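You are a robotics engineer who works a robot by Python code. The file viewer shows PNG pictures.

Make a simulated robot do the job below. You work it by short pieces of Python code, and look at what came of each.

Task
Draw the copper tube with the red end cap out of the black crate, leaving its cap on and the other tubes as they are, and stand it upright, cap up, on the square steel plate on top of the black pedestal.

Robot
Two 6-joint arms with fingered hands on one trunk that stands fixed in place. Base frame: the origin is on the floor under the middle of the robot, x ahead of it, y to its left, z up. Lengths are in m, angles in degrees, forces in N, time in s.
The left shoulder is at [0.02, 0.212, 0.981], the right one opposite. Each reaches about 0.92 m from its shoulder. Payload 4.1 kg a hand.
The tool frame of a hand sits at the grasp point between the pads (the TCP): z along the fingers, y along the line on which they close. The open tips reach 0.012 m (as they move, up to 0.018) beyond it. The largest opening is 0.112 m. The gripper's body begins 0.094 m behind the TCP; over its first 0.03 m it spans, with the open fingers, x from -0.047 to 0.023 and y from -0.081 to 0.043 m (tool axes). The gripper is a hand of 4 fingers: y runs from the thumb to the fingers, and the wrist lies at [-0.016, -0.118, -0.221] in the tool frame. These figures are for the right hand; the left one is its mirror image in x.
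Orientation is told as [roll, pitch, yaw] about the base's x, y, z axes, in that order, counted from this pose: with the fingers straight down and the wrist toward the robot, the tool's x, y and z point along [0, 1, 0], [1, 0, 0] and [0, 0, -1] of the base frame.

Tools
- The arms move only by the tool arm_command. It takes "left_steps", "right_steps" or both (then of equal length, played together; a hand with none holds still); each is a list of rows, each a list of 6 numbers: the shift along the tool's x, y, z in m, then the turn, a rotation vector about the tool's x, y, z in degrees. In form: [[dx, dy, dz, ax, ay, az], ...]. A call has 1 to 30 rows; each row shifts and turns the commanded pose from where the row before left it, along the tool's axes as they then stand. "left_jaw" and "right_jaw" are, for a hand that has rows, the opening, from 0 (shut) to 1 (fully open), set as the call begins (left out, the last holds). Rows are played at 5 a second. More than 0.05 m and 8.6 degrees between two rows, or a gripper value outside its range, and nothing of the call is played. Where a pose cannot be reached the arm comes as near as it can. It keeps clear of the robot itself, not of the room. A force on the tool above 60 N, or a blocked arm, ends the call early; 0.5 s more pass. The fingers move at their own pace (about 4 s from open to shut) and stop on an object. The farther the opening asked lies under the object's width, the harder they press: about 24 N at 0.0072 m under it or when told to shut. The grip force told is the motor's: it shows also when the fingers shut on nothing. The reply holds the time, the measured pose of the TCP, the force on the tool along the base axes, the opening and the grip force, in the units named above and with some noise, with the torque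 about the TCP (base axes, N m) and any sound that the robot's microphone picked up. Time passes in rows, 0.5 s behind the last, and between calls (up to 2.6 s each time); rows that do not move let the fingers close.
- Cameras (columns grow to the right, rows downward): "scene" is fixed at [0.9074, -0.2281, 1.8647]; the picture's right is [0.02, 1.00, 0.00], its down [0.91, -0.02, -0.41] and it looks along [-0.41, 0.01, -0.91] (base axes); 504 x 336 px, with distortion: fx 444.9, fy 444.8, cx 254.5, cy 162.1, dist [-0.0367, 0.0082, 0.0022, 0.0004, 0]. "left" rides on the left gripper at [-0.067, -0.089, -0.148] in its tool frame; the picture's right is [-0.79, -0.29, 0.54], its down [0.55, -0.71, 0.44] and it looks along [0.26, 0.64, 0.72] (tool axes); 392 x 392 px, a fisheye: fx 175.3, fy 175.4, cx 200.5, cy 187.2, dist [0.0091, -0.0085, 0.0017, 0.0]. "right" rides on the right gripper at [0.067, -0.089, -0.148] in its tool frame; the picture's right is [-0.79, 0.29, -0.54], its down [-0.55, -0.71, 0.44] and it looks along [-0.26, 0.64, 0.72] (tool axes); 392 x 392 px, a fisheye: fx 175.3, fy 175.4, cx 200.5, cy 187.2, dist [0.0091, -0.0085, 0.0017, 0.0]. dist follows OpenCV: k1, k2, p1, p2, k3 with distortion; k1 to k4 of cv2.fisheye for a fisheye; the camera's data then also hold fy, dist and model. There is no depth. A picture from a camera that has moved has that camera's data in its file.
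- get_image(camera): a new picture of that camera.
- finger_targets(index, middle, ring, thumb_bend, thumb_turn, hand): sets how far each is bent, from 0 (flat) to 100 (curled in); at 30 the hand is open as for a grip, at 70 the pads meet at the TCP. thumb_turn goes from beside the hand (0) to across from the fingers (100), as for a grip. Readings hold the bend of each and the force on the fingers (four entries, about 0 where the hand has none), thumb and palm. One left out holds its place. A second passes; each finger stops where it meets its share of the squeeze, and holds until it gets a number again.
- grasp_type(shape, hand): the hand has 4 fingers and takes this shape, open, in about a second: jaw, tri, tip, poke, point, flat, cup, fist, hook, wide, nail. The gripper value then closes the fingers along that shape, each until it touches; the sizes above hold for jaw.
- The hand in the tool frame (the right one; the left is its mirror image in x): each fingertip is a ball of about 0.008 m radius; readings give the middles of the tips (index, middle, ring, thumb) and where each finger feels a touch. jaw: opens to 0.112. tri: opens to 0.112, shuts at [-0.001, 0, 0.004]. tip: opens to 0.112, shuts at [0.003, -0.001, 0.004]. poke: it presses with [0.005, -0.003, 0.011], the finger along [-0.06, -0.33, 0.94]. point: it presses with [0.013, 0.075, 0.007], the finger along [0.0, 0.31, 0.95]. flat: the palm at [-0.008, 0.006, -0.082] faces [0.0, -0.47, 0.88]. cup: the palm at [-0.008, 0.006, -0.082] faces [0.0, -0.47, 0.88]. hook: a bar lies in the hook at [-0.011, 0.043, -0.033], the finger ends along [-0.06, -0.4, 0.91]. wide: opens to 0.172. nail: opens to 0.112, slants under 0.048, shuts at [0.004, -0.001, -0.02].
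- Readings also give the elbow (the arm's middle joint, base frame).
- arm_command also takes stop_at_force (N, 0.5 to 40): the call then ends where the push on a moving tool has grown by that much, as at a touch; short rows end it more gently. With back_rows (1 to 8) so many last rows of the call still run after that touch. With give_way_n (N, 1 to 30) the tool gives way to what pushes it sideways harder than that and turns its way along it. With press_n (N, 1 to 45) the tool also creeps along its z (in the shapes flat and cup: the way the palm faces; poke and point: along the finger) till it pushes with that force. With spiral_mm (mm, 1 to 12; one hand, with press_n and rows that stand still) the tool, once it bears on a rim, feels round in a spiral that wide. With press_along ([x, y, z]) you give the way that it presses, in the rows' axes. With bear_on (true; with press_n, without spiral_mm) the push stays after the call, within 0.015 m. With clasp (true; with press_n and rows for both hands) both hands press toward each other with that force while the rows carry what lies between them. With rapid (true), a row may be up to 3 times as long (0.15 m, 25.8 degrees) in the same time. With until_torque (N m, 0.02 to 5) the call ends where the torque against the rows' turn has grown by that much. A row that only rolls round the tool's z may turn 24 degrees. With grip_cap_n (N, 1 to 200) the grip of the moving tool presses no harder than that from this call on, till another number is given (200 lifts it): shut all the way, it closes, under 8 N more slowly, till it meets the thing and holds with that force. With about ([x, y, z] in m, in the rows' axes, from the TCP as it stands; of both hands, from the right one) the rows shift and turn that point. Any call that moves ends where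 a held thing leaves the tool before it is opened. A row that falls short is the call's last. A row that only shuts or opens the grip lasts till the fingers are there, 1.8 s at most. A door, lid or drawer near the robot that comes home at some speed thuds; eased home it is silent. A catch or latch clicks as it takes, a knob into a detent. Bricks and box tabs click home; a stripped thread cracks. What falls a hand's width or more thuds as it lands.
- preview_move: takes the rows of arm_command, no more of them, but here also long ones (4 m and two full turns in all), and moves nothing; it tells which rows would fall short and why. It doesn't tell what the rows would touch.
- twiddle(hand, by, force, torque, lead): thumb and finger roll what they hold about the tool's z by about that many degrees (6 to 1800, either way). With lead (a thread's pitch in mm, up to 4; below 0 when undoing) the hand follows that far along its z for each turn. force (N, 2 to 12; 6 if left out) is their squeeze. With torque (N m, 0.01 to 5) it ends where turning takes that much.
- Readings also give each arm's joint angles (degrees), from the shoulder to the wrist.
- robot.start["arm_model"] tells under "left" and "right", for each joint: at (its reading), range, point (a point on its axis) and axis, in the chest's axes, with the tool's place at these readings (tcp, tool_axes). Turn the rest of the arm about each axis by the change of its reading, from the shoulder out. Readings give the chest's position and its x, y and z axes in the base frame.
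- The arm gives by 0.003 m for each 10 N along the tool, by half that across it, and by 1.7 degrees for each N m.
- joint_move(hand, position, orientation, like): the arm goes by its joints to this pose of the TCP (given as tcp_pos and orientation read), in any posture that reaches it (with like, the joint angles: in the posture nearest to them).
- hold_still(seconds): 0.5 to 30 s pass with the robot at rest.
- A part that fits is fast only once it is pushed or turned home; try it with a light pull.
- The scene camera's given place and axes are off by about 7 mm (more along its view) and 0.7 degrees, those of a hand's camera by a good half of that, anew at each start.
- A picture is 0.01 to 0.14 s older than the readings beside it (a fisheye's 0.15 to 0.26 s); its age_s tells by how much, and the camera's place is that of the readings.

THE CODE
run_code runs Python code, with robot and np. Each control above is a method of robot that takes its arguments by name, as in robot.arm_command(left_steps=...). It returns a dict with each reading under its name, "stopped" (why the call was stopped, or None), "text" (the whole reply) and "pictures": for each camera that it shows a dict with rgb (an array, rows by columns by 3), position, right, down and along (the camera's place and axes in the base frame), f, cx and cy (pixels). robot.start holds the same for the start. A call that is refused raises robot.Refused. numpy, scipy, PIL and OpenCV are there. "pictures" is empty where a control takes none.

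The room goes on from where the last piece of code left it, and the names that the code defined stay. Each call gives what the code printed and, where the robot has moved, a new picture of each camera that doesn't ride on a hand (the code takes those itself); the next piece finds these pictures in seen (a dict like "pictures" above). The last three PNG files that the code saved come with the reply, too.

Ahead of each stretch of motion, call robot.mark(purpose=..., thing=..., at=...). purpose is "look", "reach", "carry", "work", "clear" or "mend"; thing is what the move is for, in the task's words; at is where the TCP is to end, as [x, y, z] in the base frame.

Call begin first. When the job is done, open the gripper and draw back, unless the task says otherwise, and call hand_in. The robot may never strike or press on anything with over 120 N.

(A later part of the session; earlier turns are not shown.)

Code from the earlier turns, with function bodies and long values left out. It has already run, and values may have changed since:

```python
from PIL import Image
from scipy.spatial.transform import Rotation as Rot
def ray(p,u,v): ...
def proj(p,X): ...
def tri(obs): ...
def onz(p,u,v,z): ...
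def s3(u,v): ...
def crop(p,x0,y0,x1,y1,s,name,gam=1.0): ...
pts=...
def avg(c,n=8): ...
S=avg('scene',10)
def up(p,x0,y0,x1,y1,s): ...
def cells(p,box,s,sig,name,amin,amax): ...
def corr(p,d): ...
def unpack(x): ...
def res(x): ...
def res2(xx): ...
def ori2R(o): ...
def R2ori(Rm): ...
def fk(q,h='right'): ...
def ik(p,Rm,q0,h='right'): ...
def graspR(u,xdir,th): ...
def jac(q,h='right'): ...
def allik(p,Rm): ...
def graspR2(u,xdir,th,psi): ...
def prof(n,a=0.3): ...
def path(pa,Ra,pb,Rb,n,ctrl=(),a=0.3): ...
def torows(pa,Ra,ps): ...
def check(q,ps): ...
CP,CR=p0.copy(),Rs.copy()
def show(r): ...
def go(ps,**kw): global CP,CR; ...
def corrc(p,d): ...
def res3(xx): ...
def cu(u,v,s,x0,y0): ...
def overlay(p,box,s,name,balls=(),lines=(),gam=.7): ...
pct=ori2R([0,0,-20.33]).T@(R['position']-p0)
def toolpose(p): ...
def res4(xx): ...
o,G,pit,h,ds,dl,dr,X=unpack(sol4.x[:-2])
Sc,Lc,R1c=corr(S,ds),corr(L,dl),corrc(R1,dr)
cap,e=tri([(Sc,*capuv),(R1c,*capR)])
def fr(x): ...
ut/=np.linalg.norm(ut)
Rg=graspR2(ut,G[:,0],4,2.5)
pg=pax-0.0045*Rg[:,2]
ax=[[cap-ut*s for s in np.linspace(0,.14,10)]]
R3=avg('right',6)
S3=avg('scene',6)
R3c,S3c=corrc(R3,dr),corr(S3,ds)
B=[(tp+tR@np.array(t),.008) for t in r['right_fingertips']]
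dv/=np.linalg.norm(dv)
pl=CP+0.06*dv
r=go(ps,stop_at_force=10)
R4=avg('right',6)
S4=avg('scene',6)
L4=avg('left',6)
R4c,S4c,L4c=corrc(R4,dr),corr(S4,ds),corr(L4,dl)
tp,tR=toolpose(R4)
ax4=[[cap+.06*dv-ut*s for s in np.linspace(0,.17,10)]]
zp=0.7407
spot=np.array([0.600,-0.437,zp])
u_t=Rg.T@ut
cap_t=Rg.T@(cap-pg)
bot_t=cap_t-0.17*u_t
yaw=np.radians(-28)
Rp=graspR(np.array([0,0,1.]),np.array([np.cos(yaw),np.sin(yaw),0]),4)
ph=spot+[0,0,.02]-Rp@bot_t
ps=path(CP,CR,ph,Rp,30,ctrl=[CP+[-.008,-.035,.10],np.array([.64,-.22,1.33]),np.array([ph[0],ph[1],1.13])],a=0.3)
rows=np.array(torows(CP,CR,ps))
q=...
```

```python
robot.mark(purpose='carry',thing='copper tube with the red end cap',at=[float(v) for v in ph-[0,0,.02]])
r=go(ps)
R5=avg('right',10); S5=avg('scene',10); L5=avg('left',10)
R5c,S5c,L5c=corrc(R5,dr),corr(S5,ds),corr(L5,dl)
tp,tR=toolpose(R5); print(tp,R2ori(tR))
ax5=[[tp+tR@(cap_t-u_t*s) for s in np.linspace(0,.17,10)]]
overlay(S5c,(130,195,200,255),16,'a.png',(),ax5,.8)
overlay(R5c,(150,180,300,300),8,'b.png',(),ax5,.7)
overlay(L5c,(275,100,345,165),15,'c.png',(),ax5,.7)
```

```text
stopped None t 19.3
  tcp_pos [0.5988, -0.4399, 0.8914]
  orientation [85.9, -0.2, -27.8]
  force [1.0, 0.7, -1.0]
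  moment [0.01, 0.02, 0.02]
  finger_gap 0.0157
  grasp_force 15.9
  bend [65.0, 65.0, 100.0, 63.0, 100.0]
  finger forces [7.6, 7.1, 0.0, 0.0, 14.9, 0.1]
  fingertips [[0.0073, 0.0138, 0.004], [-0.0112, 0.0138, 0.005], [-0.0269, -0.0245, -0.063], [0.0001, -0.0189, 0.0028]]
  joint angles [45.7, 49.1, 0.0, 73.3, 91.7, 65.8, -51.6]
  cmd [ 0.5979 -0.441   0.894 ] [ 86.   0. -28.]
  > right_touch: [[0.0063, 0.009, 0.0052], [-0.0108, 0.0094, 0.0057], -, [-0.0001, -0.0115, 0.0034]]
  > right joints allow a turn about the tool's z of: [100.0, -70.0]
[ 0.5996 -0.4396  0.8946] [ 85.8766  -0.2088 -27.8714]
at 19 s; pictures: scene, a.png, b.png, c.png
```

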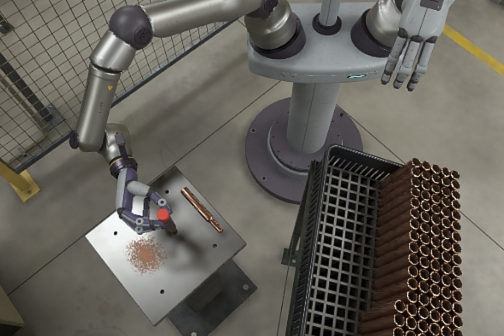

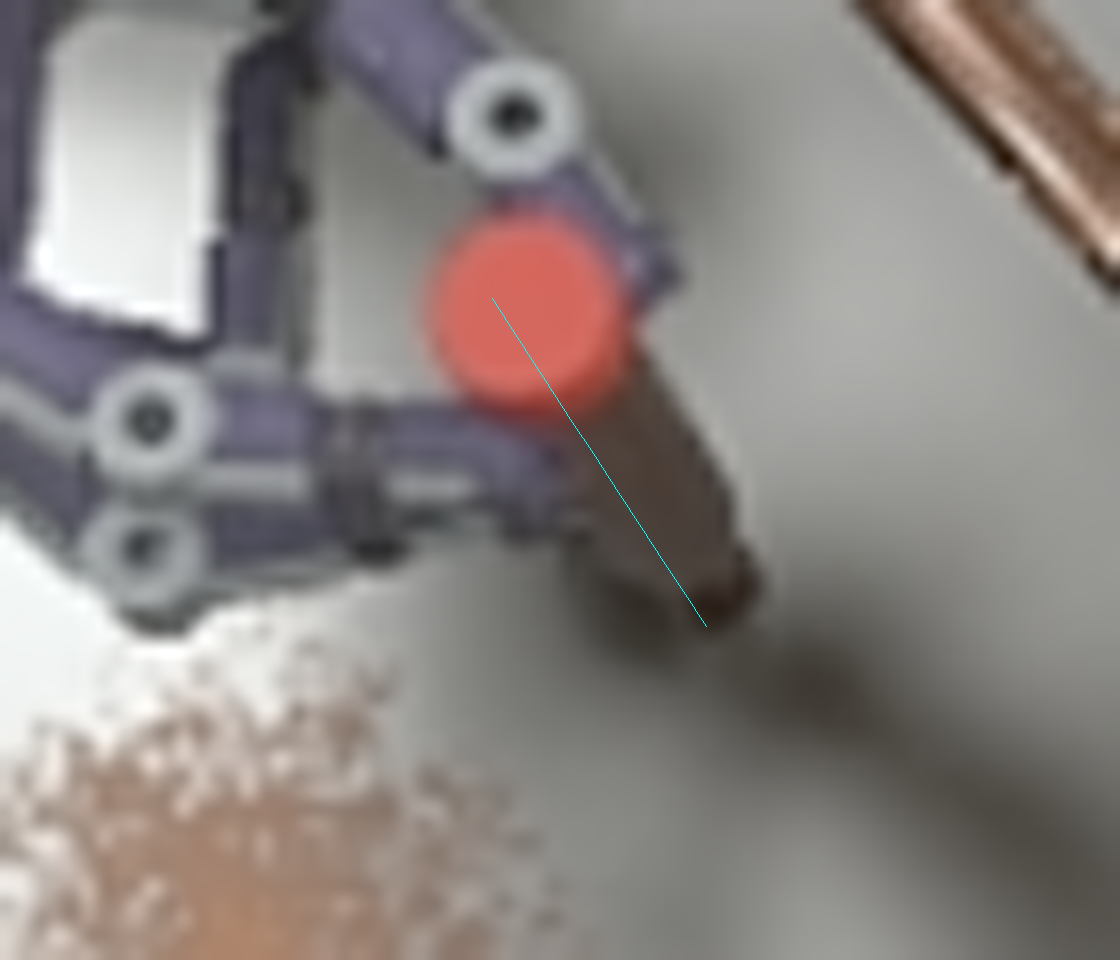

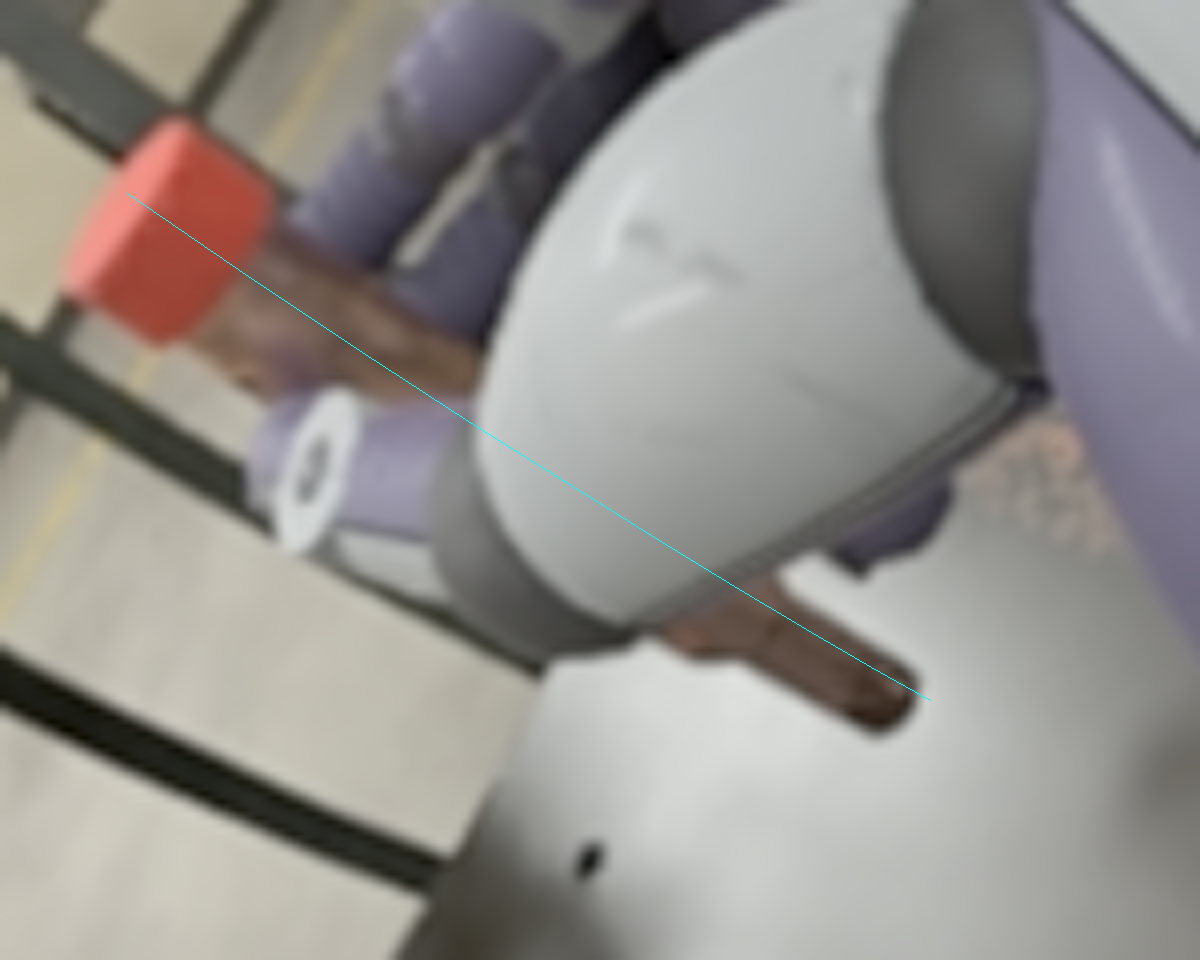

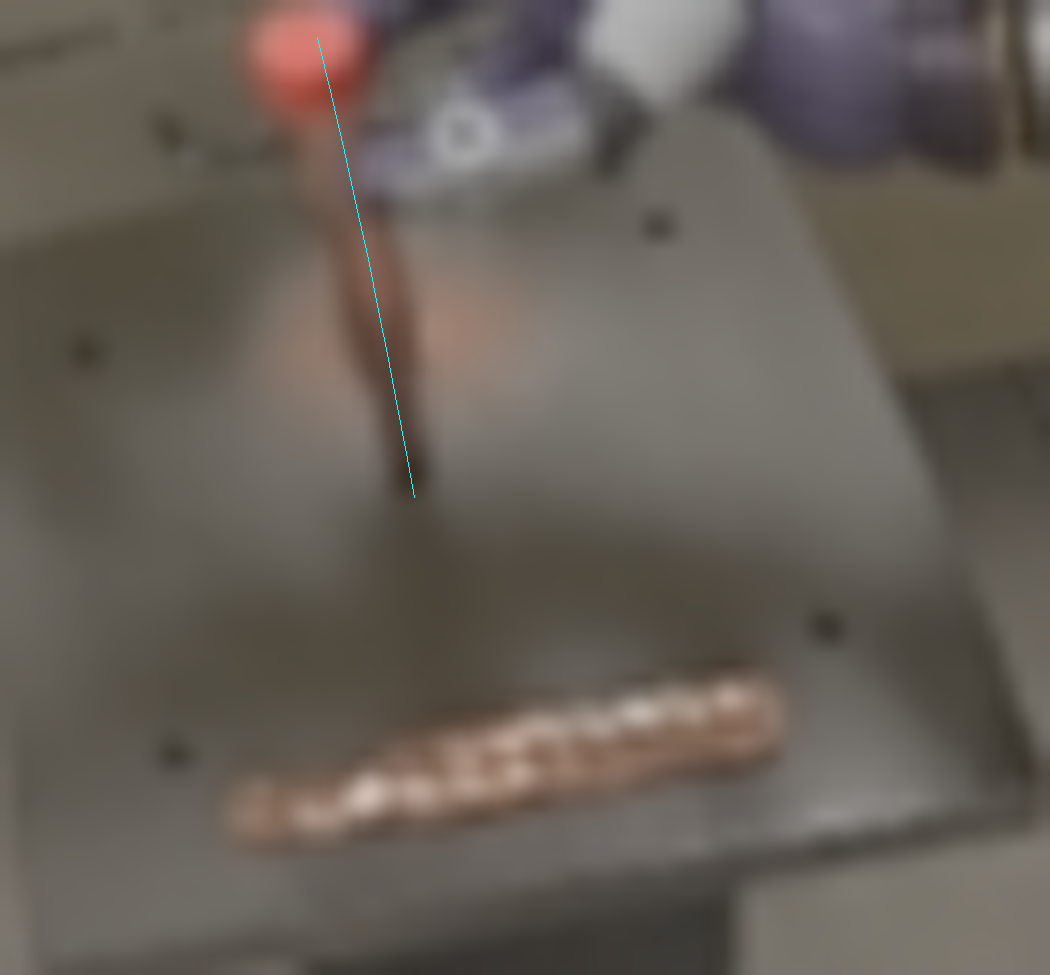

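```python
obs={'S':(S5c,cu(520,304,16,130,195),cu(716,588,16,130,195)),'R':(R5c,cu(122,201,8,150,180),cu(888,700,8,150,180)),'L':(L5c,cu(308,45,15,275,100),cu(410,478,15,275,100))}
for ks in ['SRL','SR','RL','SL']:
    T,e1=tri([(obs[k][0],*obs[k][1]) for k in ks]); Bt,e2=tri([(obs[k][0],*obs[k][2]) for k in ks]); d=T-Bt
    print(ks,T,Bt,e1,e2,np.linalg.norm(d),np.degrees(d[:2]/d[2]))
N=[]
for k,(c,a,b) in obs.items():
    n=np.cross(ray(c,*a)[1],ray(c,*b)[1]);n/=np.linalg.norm(n);N.append(n);print(k,n,np.degrees(n[2]))
N=np.array(N); w=np.array([1,2,.7]); sol_=np.linalg.lstsq(N[:,:2]*w[:,None],-N[:,2]*w,rcond=None)[0]; print('lean',np.degrees(sol_),np.degrees(N[:,:2]@sol_+N[:,2]))
print('hole',tri([(Sc,*s3(*pts['h2'][0])),(R5c,*cu(590,860,8,150,180))]))
crop(S5,145,200,195,245,22,'a.png',0.6); crop(R5,222,240,277,285,20,'b.png',0.7)
```

```text
SRL [ 0.6028 -0.4324  0.9307] [ 0.5995 -0.4331  0.773 ] [0.0008, 0.0008, 0.0001] [0.0006, 0.0006, 0.0006] 0.15771111079344524 [1.205  0.2312]
SR [ 0.6028 -0.4324  0.9307] [ 0.5992 -0.433   0.7725] [0.0008, 0.0008] [0.0004, 0.0004] 0.15831831092874274 [1.3139 0.2257]
RL [ 0.6032 -0.433   0.9305] [ 0.5999 -0.4334  0.7726] [0.0003, 0.0003] [0.0005, 0.0005] 0.15790977813112048 [1.1929 0.1704]
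SL [ 0.6024 -0.4317  0.9312] [ 0.5995 -0.4323  0.7744] [0.0002, 0.0002] [0.0, 0.0] 0.15680060094947845 [1.0801 0.2117]
S [ 0.5862 -0.8101 -0.0079] -0.4499269871729629
R [-0.518   0.8553  0.0109] 0.6256762350625372
L [ 0.8015  0.5978 -0.0166] -0.9506931822731916
lean [1.1331 0.0142] [ 0.2028  0.0509 -0.034 ]
hole (array([ 0.6292, -0.3344,  0.7402]), [0.0007, 0.0007])
at 19 s; pictures: a.png, b.png
```

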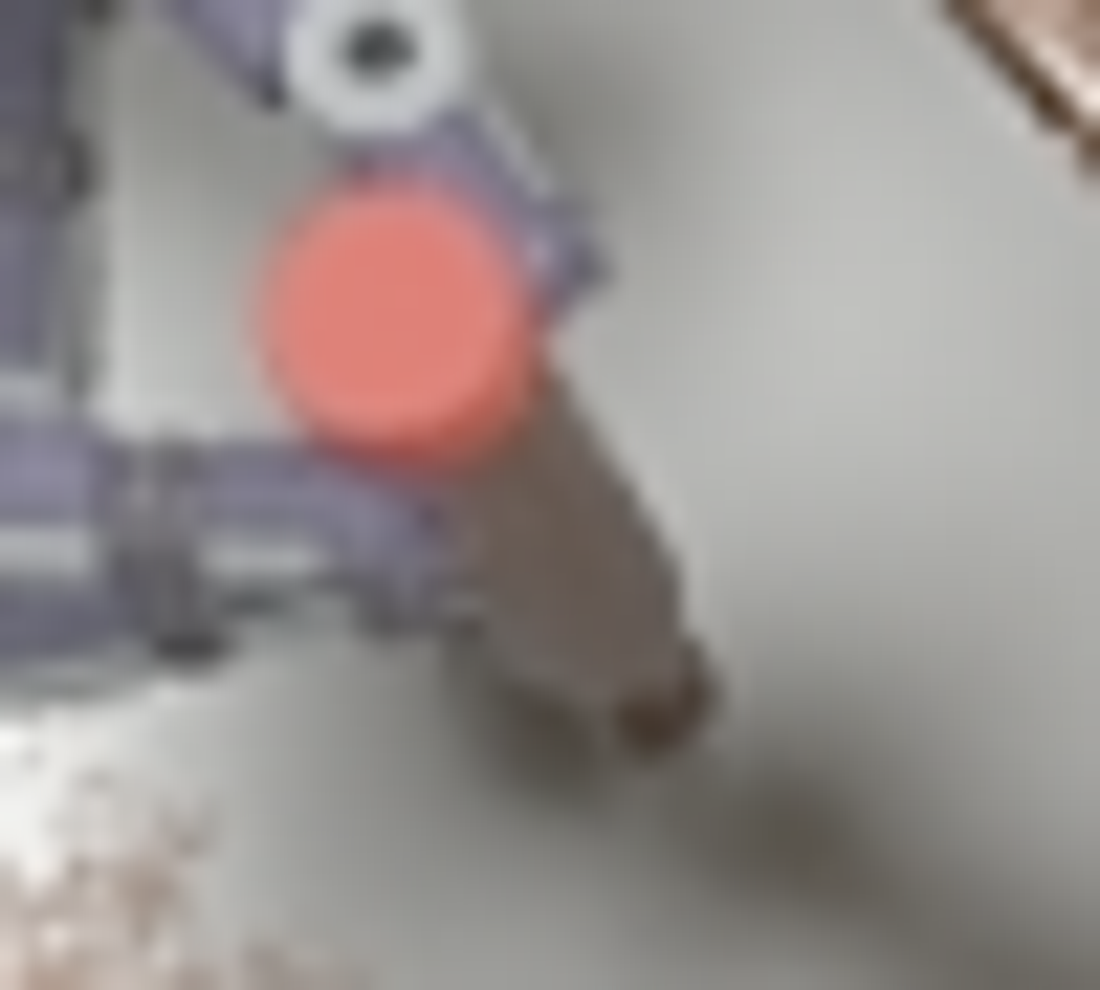

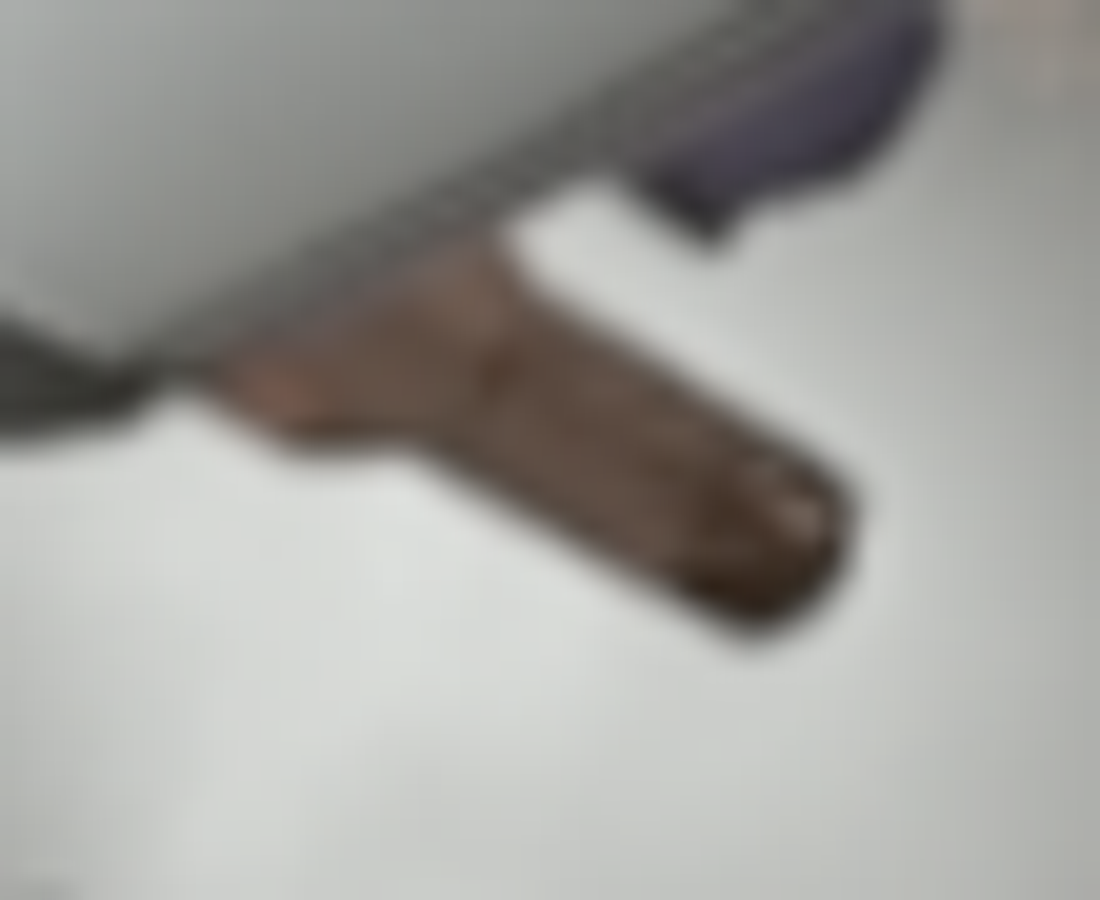

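```python
Rp2=Rot.from_rotvec(np.radians([0.15,-1.2,0])).as_matrix()@CR
p1=CP+[0,0,-.027]
ps=path(CP,CR,p1,Rp2,8,a=0.3)+[(p1+[0,0,-.0006*k],Rp2) for k in range(1,20)]
robot.mark(purpose='carry',thing='copper tube with the red end cap',at=[float(v) for v in CP-[0,0,.0325]])
r=go(ps,stop_at_force=2.5)
R6=avg('right',10); S6=avg('scene',10); L6=avg('left',10)
R6c,S6c,L6c=corrc(R6,dr),corr(S6,ds),corr(L6,dl)
tp6,tR6=toolpose(R6); print(tp6,R2ori(tR6))
T5,_=tri([(v[0],*v[1]) for v in obs.values()]);B5,_=tri([(v[0],*v[2]) for v in obs.values()])
T6=tp6+tR6@tR.T@(T5-tp);B6=tp6+tR6@tR.T@(B5-tp);print(T6,B6)
ax6=[[B6+[0,0,s] for s in np.linspace(0,.1577,10)]]
overlay(S6c,(130,195,200,255),16,'a.png',(),ax6,.8)
overlay(R6c,(150,180,300,300),8,'b.png',(),ax6,.7)
overlay(L6c,(275,100,345,165),15,'c.png',(),ax6,.7)
```

```text
stopped stopped in row 19 (right hand): the force on the tool changed by as much as was asked; the commanded pose now lies on the row's line, as far along as the tool got t 23.6
  tcp_pos [0.5996, -0.4417, 0.8611]
  orientation [86.7, -0.8, -27.9]
  force [-0.4, -1.1, 2.1]
  moment [-0.03, -0.05, 0.01]
  finger_gap 0.0154
  grasp_force 15.9
  bend [66.0, 65.0, 100.0, 63.0, 100.0]
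  finger forces [6.9, 7.4, 0.0, 0.1, 14.5, 0.0]
  fingertips [[0.0073, 0.0138, 0.004], [-0.0112, 0.0138, 0.005], [-0.0269, -0.0245, -0.063], [0.0001, -0.0189, 0.0028]]
  joint angles [46.8, 53.8, 0.0, 70.7, 92.7, 67.6, -54.3]
  cmd [ 0.5979 -0.441   0.8556] [ 86.6959  -0.9891 -28.006 ]
  > right_touch: [[0.0066, 0.0082, 0.0049], [-0.0109, 0.0088, 0.0058], -, [-0.0009, -0.0128, 0.0037]]
  > right joints allow a turn about the tool's z of: [100.0, -60.0]
  > stopped in row 19 (right hand): the force on the tool changed by as much as was asked; the commanded pose now lies on the row's line, as far along as the tool got
[ 0.5992 -0.4417  0.8641] [ 86.8347  -0.9068 -27.8162]
[ 0.6016 -0.4349  0.9003] [ 0.6012 -0.4341  0.7426]
at 24 s; pictures: scene, a.png, b.png, c.png
```

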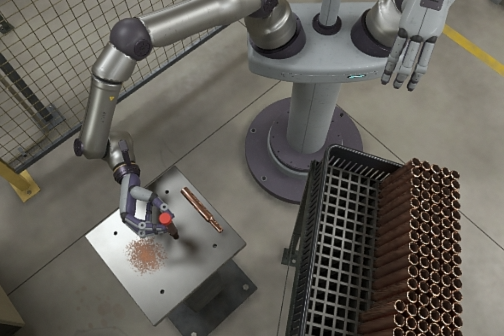

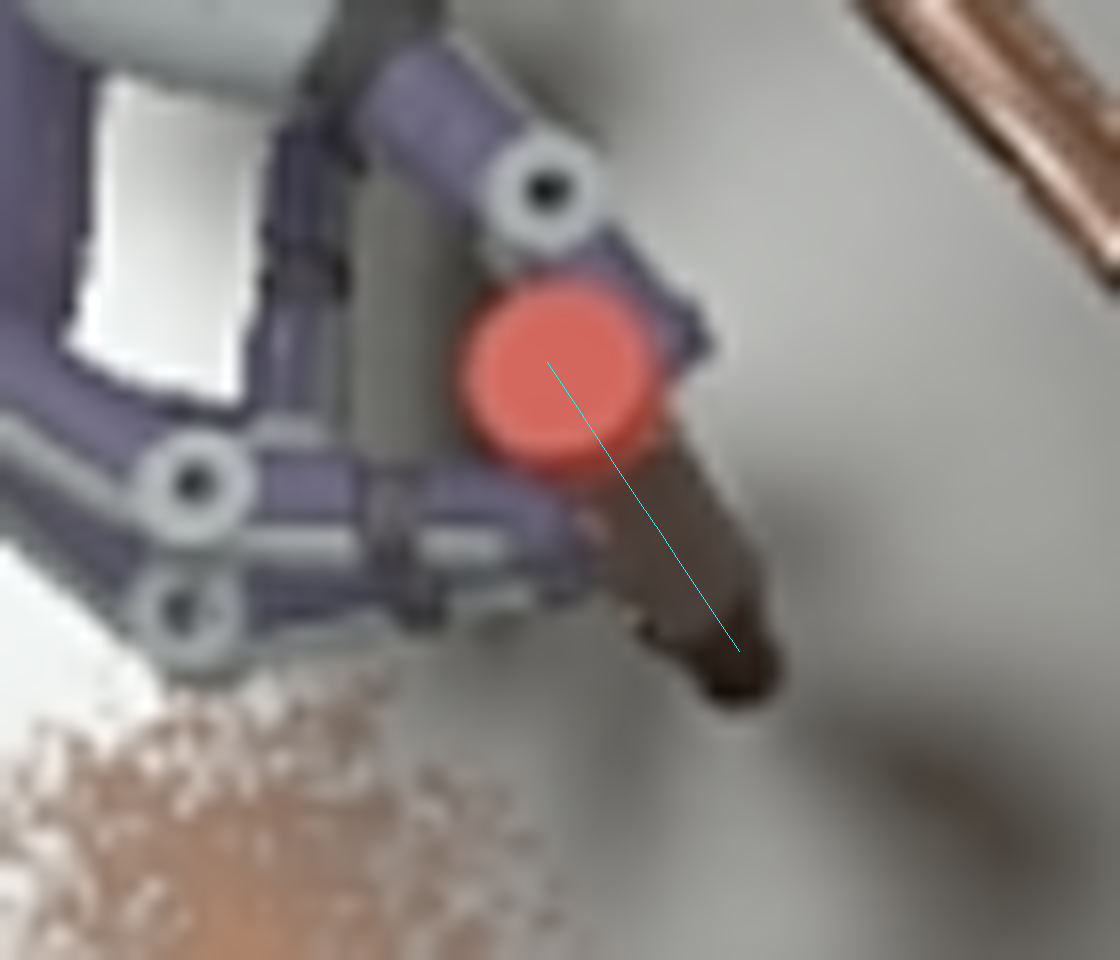

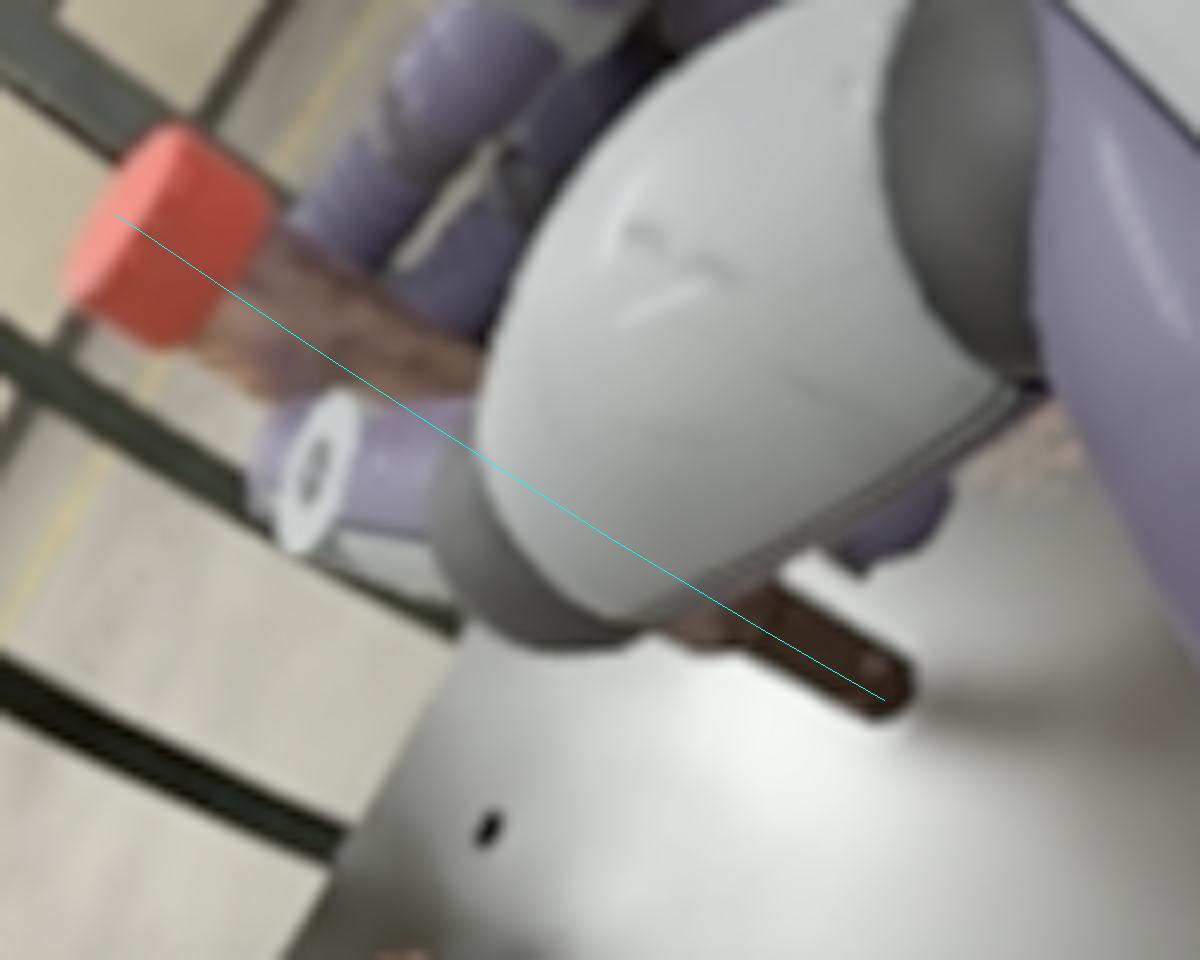

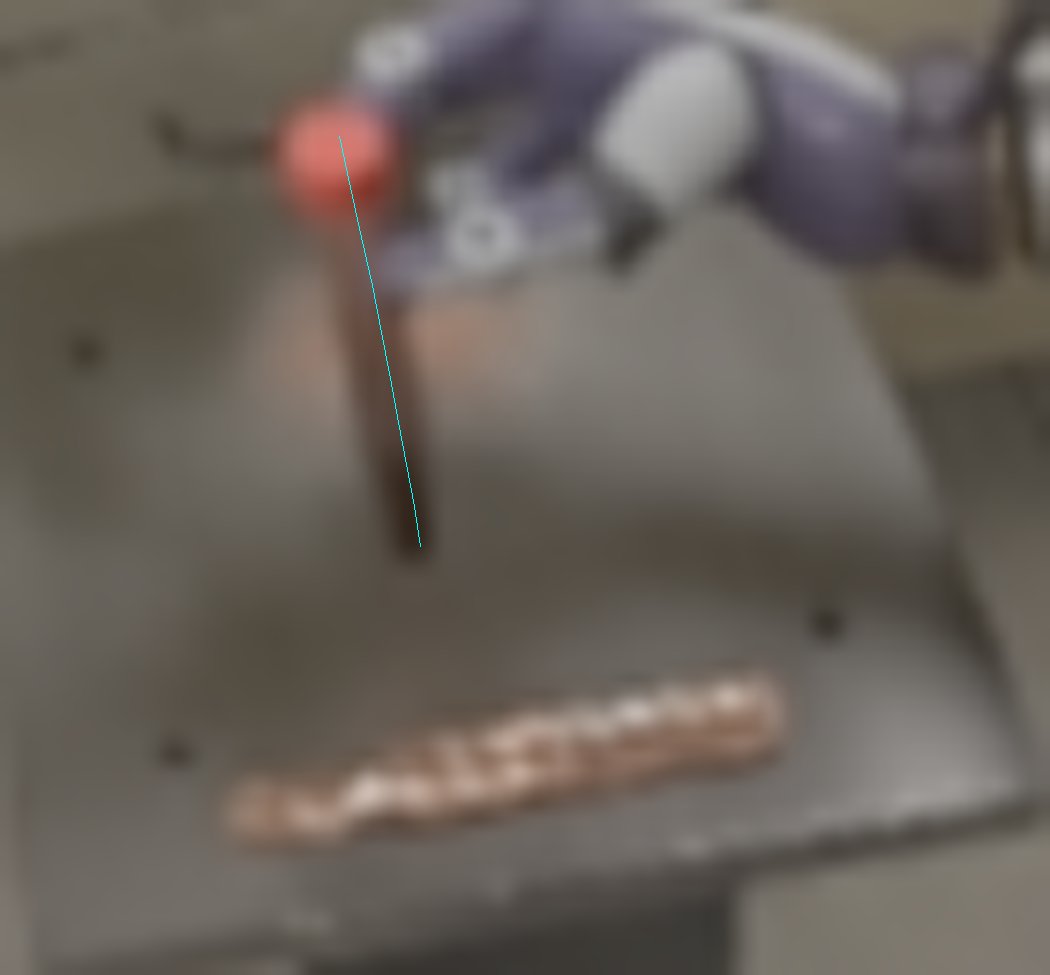

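```python
obs6={'S':(S6c,cu(555,368,16,130,195),cu(737,665,16,130,195)),'R':(R6c,cu(121,206,8,150,180),cu(885,688,8,150,180)),'L':(L6c,cu(334,143,15,275,100),cu(414,545,15,275,100))}
for ks in ['SRL','SR','RL','SL']:
    T,e1=tri([(obs6[k][0],*obs6[k][1]) for k in ks]); Bt,e2=tri([(obs6[k][0],*obs6[k][2]) for k in ks]); d=T-Bt
    print(ks,T,Bt,e1,e2,np.linalg.norm(d),np.degrees(d[:2]/d[2]))
N=[]
for k,(c,a,b) in obs6.items():
    n=np.cross(ray(c,*a)[1],ray(c,*b)[1]);n/=np.linalg.norm(n);N.append(n);print(k,n,np.degrees(n[2]))
N=np.array(N); sol_=np.linalg.lstsq(N[:,:2]*w[:,None],-N[:,2]*w,rcond=None)[0]; print('lean',np.degrees(sol_),np.degrees(N[:,:2]@sol_+N[:,2]))
```

```text
SRL [ 0.6024 -0.4334  0.8992] [ 0.6036 -0.4344  0.742 ] [0.0006, 0.0013, 0.0009] [0.0003, 0.0004, 0.0003] 0.15729507878380325 [-0.4341  0.3627]
SR [ 0.6024 -0.4337  0.8999] [ 0.6035 -0.4345  0.7423] [0.0008, 0.0008] [0.0003, 0.0003] 0.15752935814379573 [-0.3971  0.3045]
RL [ 0.603  -0.4336  0.899 ] [ 0.6039 -0.4344  0.7416] [0.001, 0.001] [0.0003, 0.0003] 0.15737904167199207 [-0.3509  0.2989]
SL [ 0.6019 -0.4329  0.8988] [ 0.6034 -0.4342  0.7419] [0.0004, 0.0004] [0.0002, 0.0002] 0.15692784009130947 [-0.5369  0.4856]
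S [ 0.5455 -0.838   0.0119] 0.6814998443758457
R [-0.5243  0.8515 -0.0045] -0.2577038439562671
L [0.8107 0.5854 0.0016] 0.09365928946237408
lean [-0.2954  0.2196] [ 0.3363  0.0842 -0.0173]
at 24 s; pictures: none, as the robot has not moved
```

```python
CP=np.array([0.5979,-0.441,0.863])
back=-CR[:,2].copy(); back[2]=0; back/=np.linalg.norm(back)
pend=CP+0.11*back+[0,0,.10]
robot.mark(purpose='clear',thing='copper tube with the red end cap',at=[float(v) for v in pend])
r=go([(CP,CR)]*2,right_jaw=0.55)
R7=avg('right',4); L7=avg('left',4)
crop(R7,150,160,300,300,7,'a.png',.7); crop(L7,275,90,345,165,12,'b.png',.7)
```

```text
stopped None t 25.3
  tcp_pos [0.5996, -0.4417, 0.8611]
  orientation [86.7, -0.8, -27.9]
  force [-0.4, 0.6, 0.1]
  moment [0.04, -0.04, 0.02]
  finger_gap 0.0616
  grasp_force 0.1
  bend [48.0, 48.0, 94.0, 48.0, 100.0]
  finger forces [0.1, 0.0, 0.0, 0.0, 0.1, 0.0]
  fingertips [[0.0099, 0.0382, 0.0045], [-0.0107, 0.0393, 0.0043], [-0.0266, -0.022, -0.0455], [-0.0003, -0.04, 0.0041]]
  joint angles [46.8, 53.8, 0.0, 70.7, 92.7, 67.6, -54.3]
  cmd [ 0.5979 -0.441   0.863 ] [ 86.6959  -0.9891 -28.006 ]
  > right joints allow a turn about the tool's z of: [100.0, -60.0]
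at 26 s; pictures: scene, a.png, b.png
```

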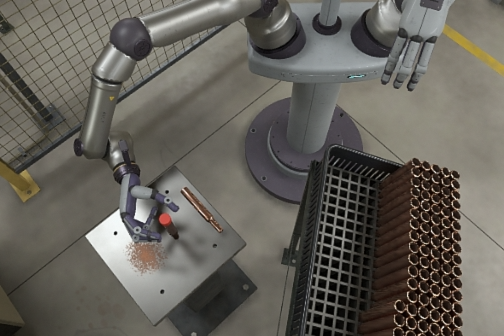

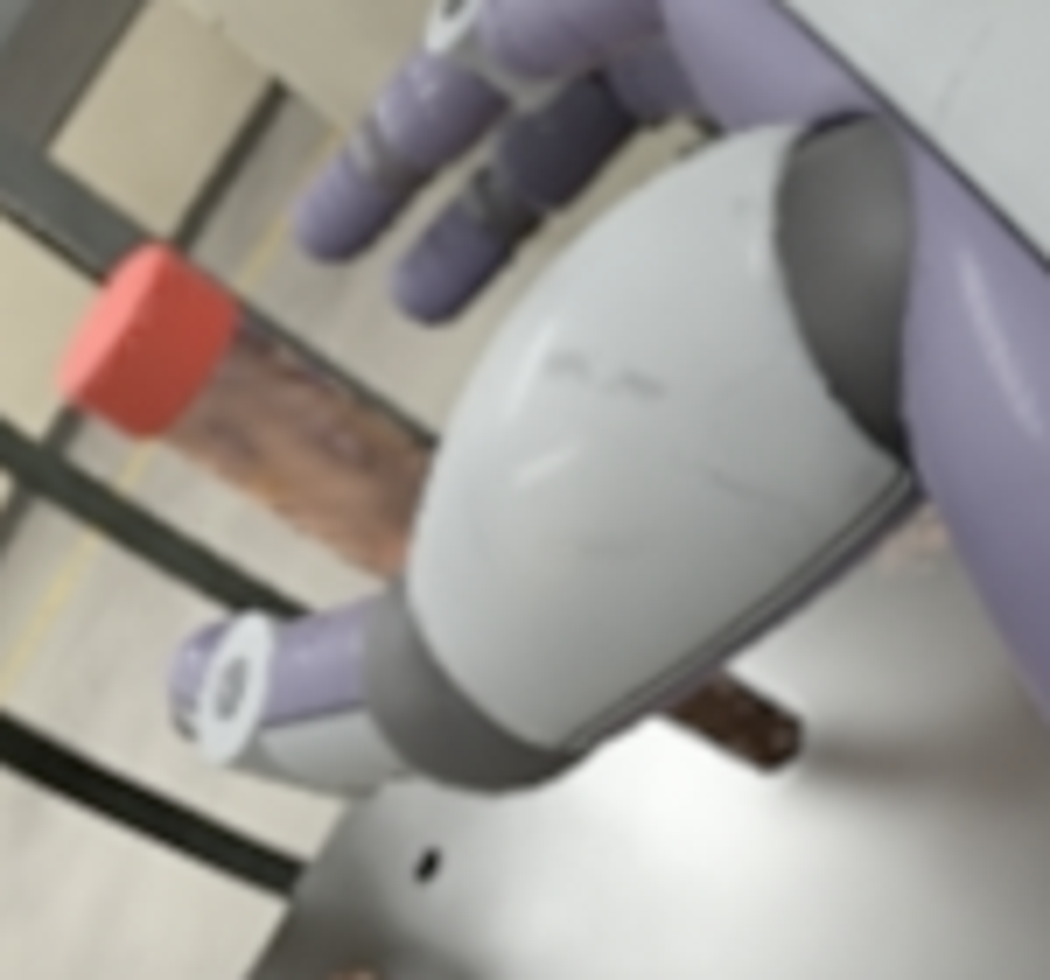

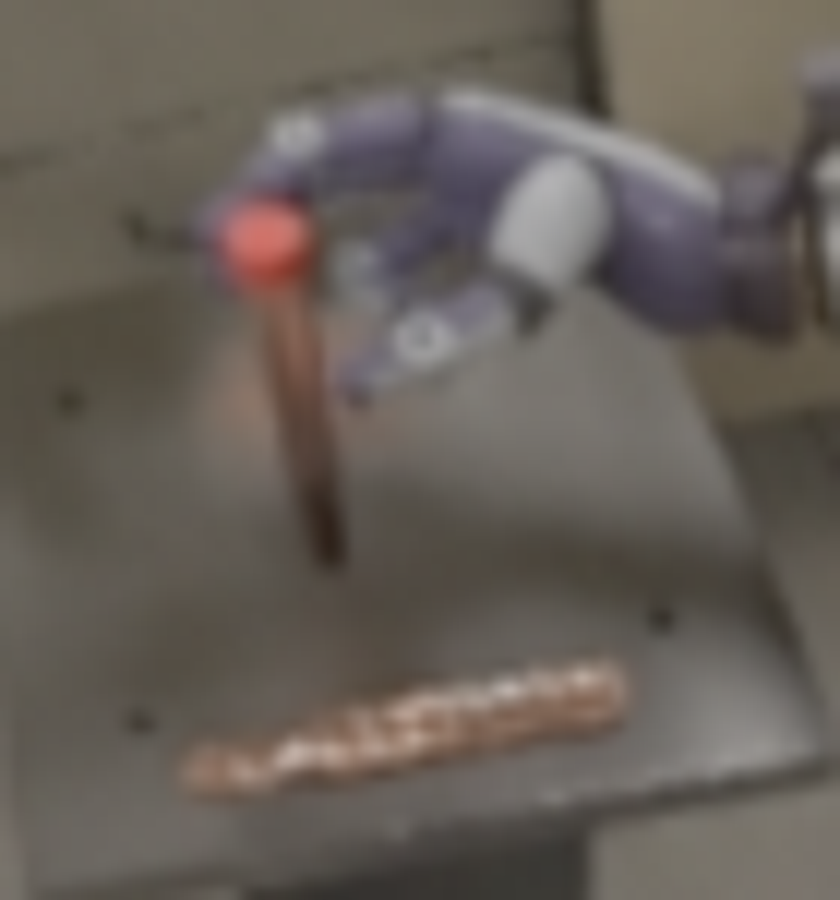

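```python
ps=path(CP,CR,pend,CR,10,ctrl=[CP+0.09*back+[0,0,.005]],a=0.4)
pv=robot.preview_move(right_steps=torows(CP,CR,ps))['text']; print(pv)
assert 'every row is in reach' in pv
r=go(ps,right_jaw=0.9)
R8=avg('right',4); L8=avg('left',4); S8=avg('scene',8)
crop(R8,0,0,392,392,3,'a.png',.8); crop(S8,0,0,504,336,3,'b.png',.9)
Image.fromarray(np.clip(np.abs(S8['rgb']-S['rgb'])*3,0,255).astype(np.uint8)).resize((1008,672)).save('c.png')
```

```text
every row is in reach
right fingertips at the last pose, as now bent (base frame): [[0.582, -0.552, 0.973], [0.582, -0.554, 0.952], [0.505, -0.57, 0.937], [0.513, -0.516, 0.961]]
stopped None t 27.8
  tcp_pos [0.5453, -0.5385, 0.963]
  orientation [86.7, -0.8, -27.9]
  force [0.9, -1.0, 0.1]
  moment [0.0, 0.03, -0.02]
  finger_gap 0.1026
  grasp_force 0.0
  bend [34.0, 34.0, 94.0, 33.0, 98.0]
  finger forces [0.0, 0.1, 0.0, 0.1, 0.1, 0.0]
  fingertips [[0.0107, 0.0582, 0.0049], [-0.0118, 0.0583, 0.0039], [-0.0266, -0.022, -0.0455], [0.0001, -0.0593, 0.004]]
  joint angles [53.9, 44.3, 0.0, 61.9, 83.4, 74.7, -35.2]
  cmd [ 0.5462 -0.5381  0.963 ] [ 86.6959  -0.9891 -28.006 ]
  > right joints allow a turn about the tool's z of: [80.0, -60.0]
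at 28 s; pictures: scene, a.png, b.png, c.png
```

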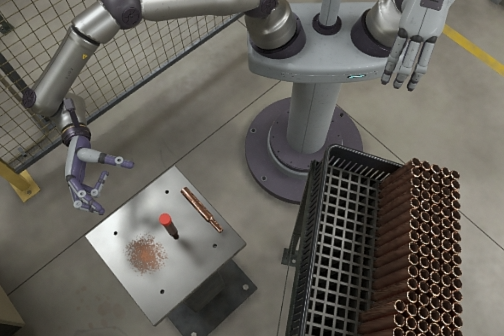

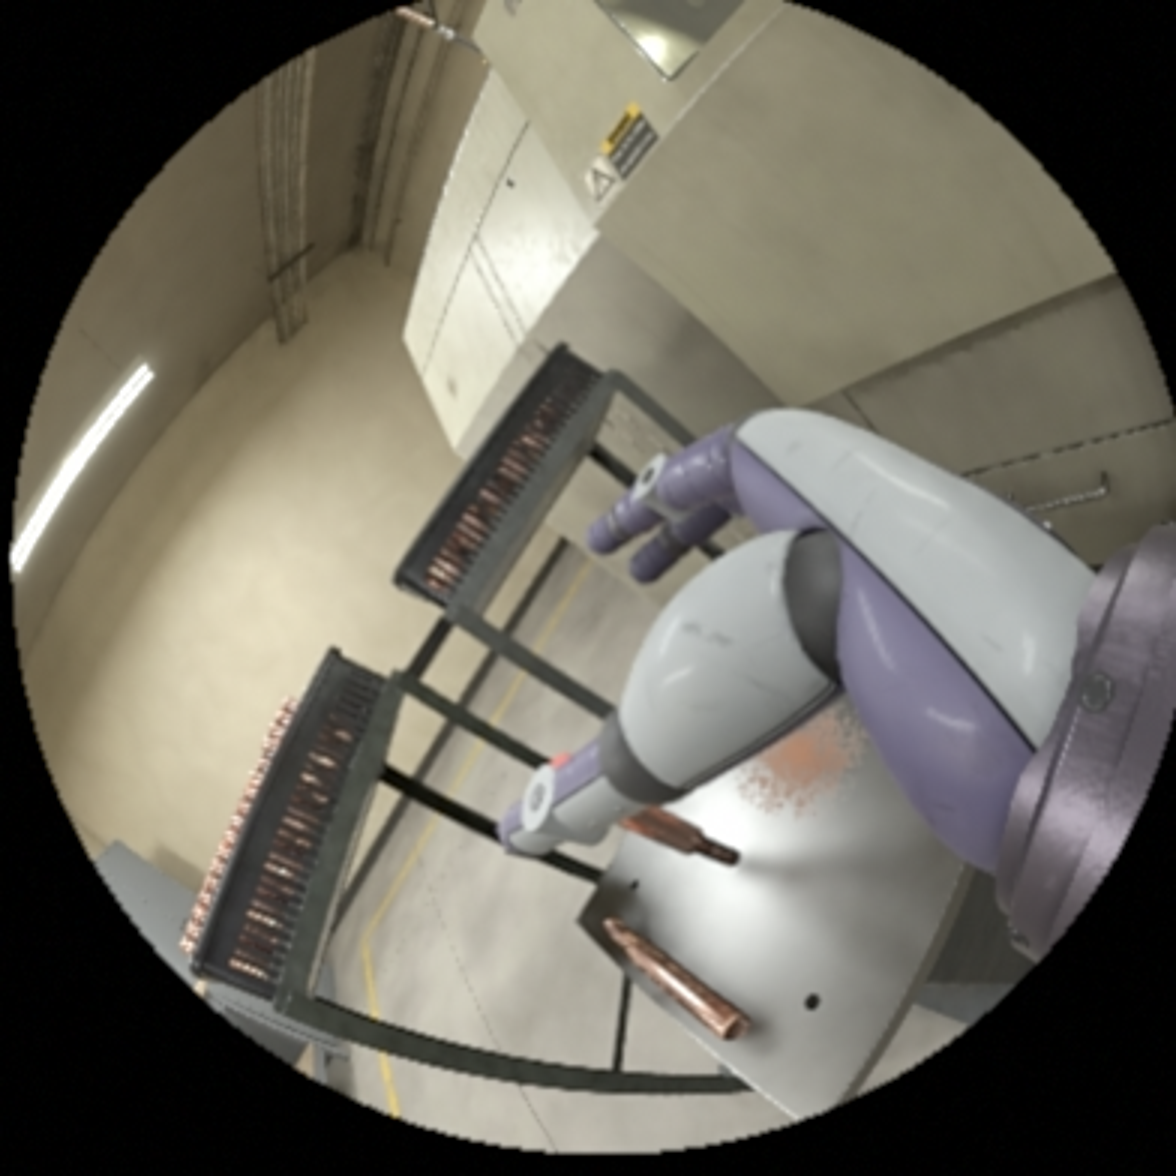

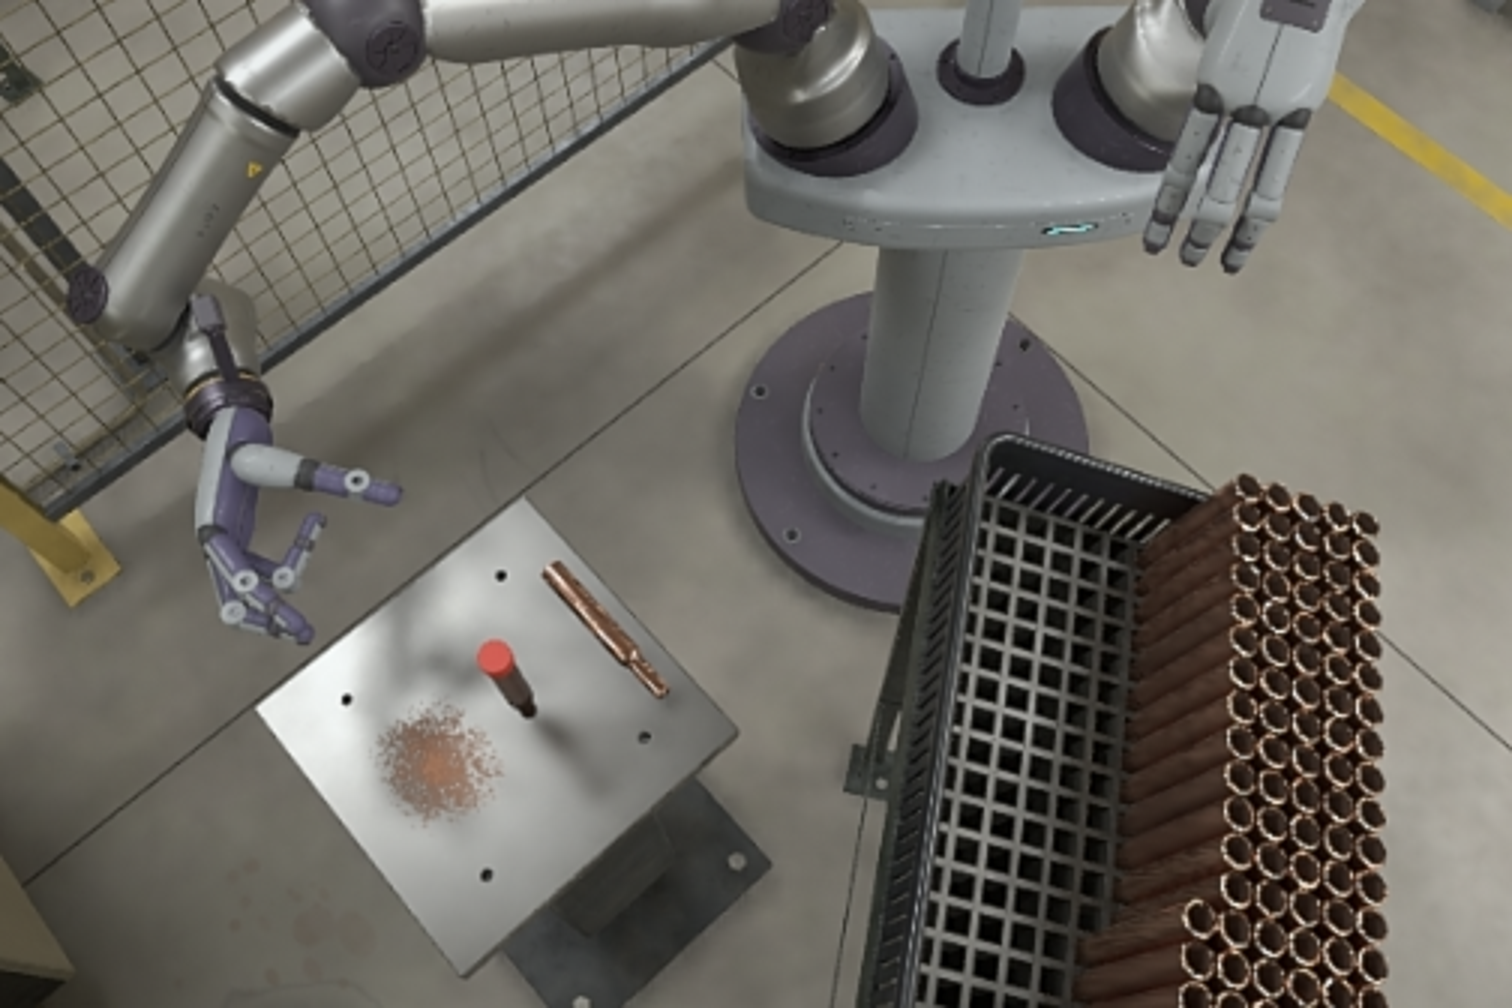

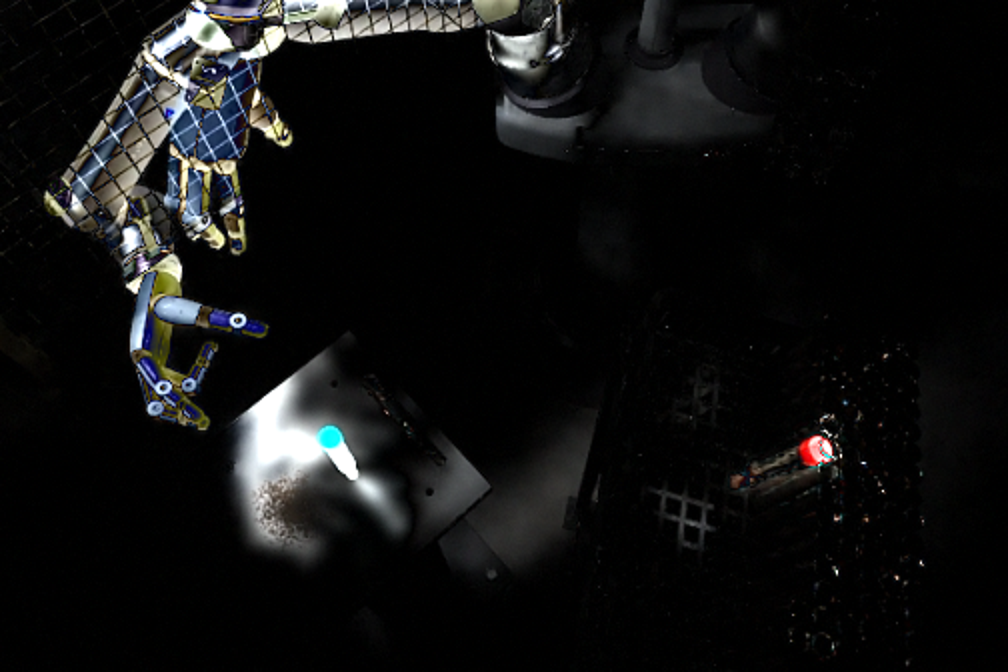

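Request:
hand_in()

```text
Handed in.
```

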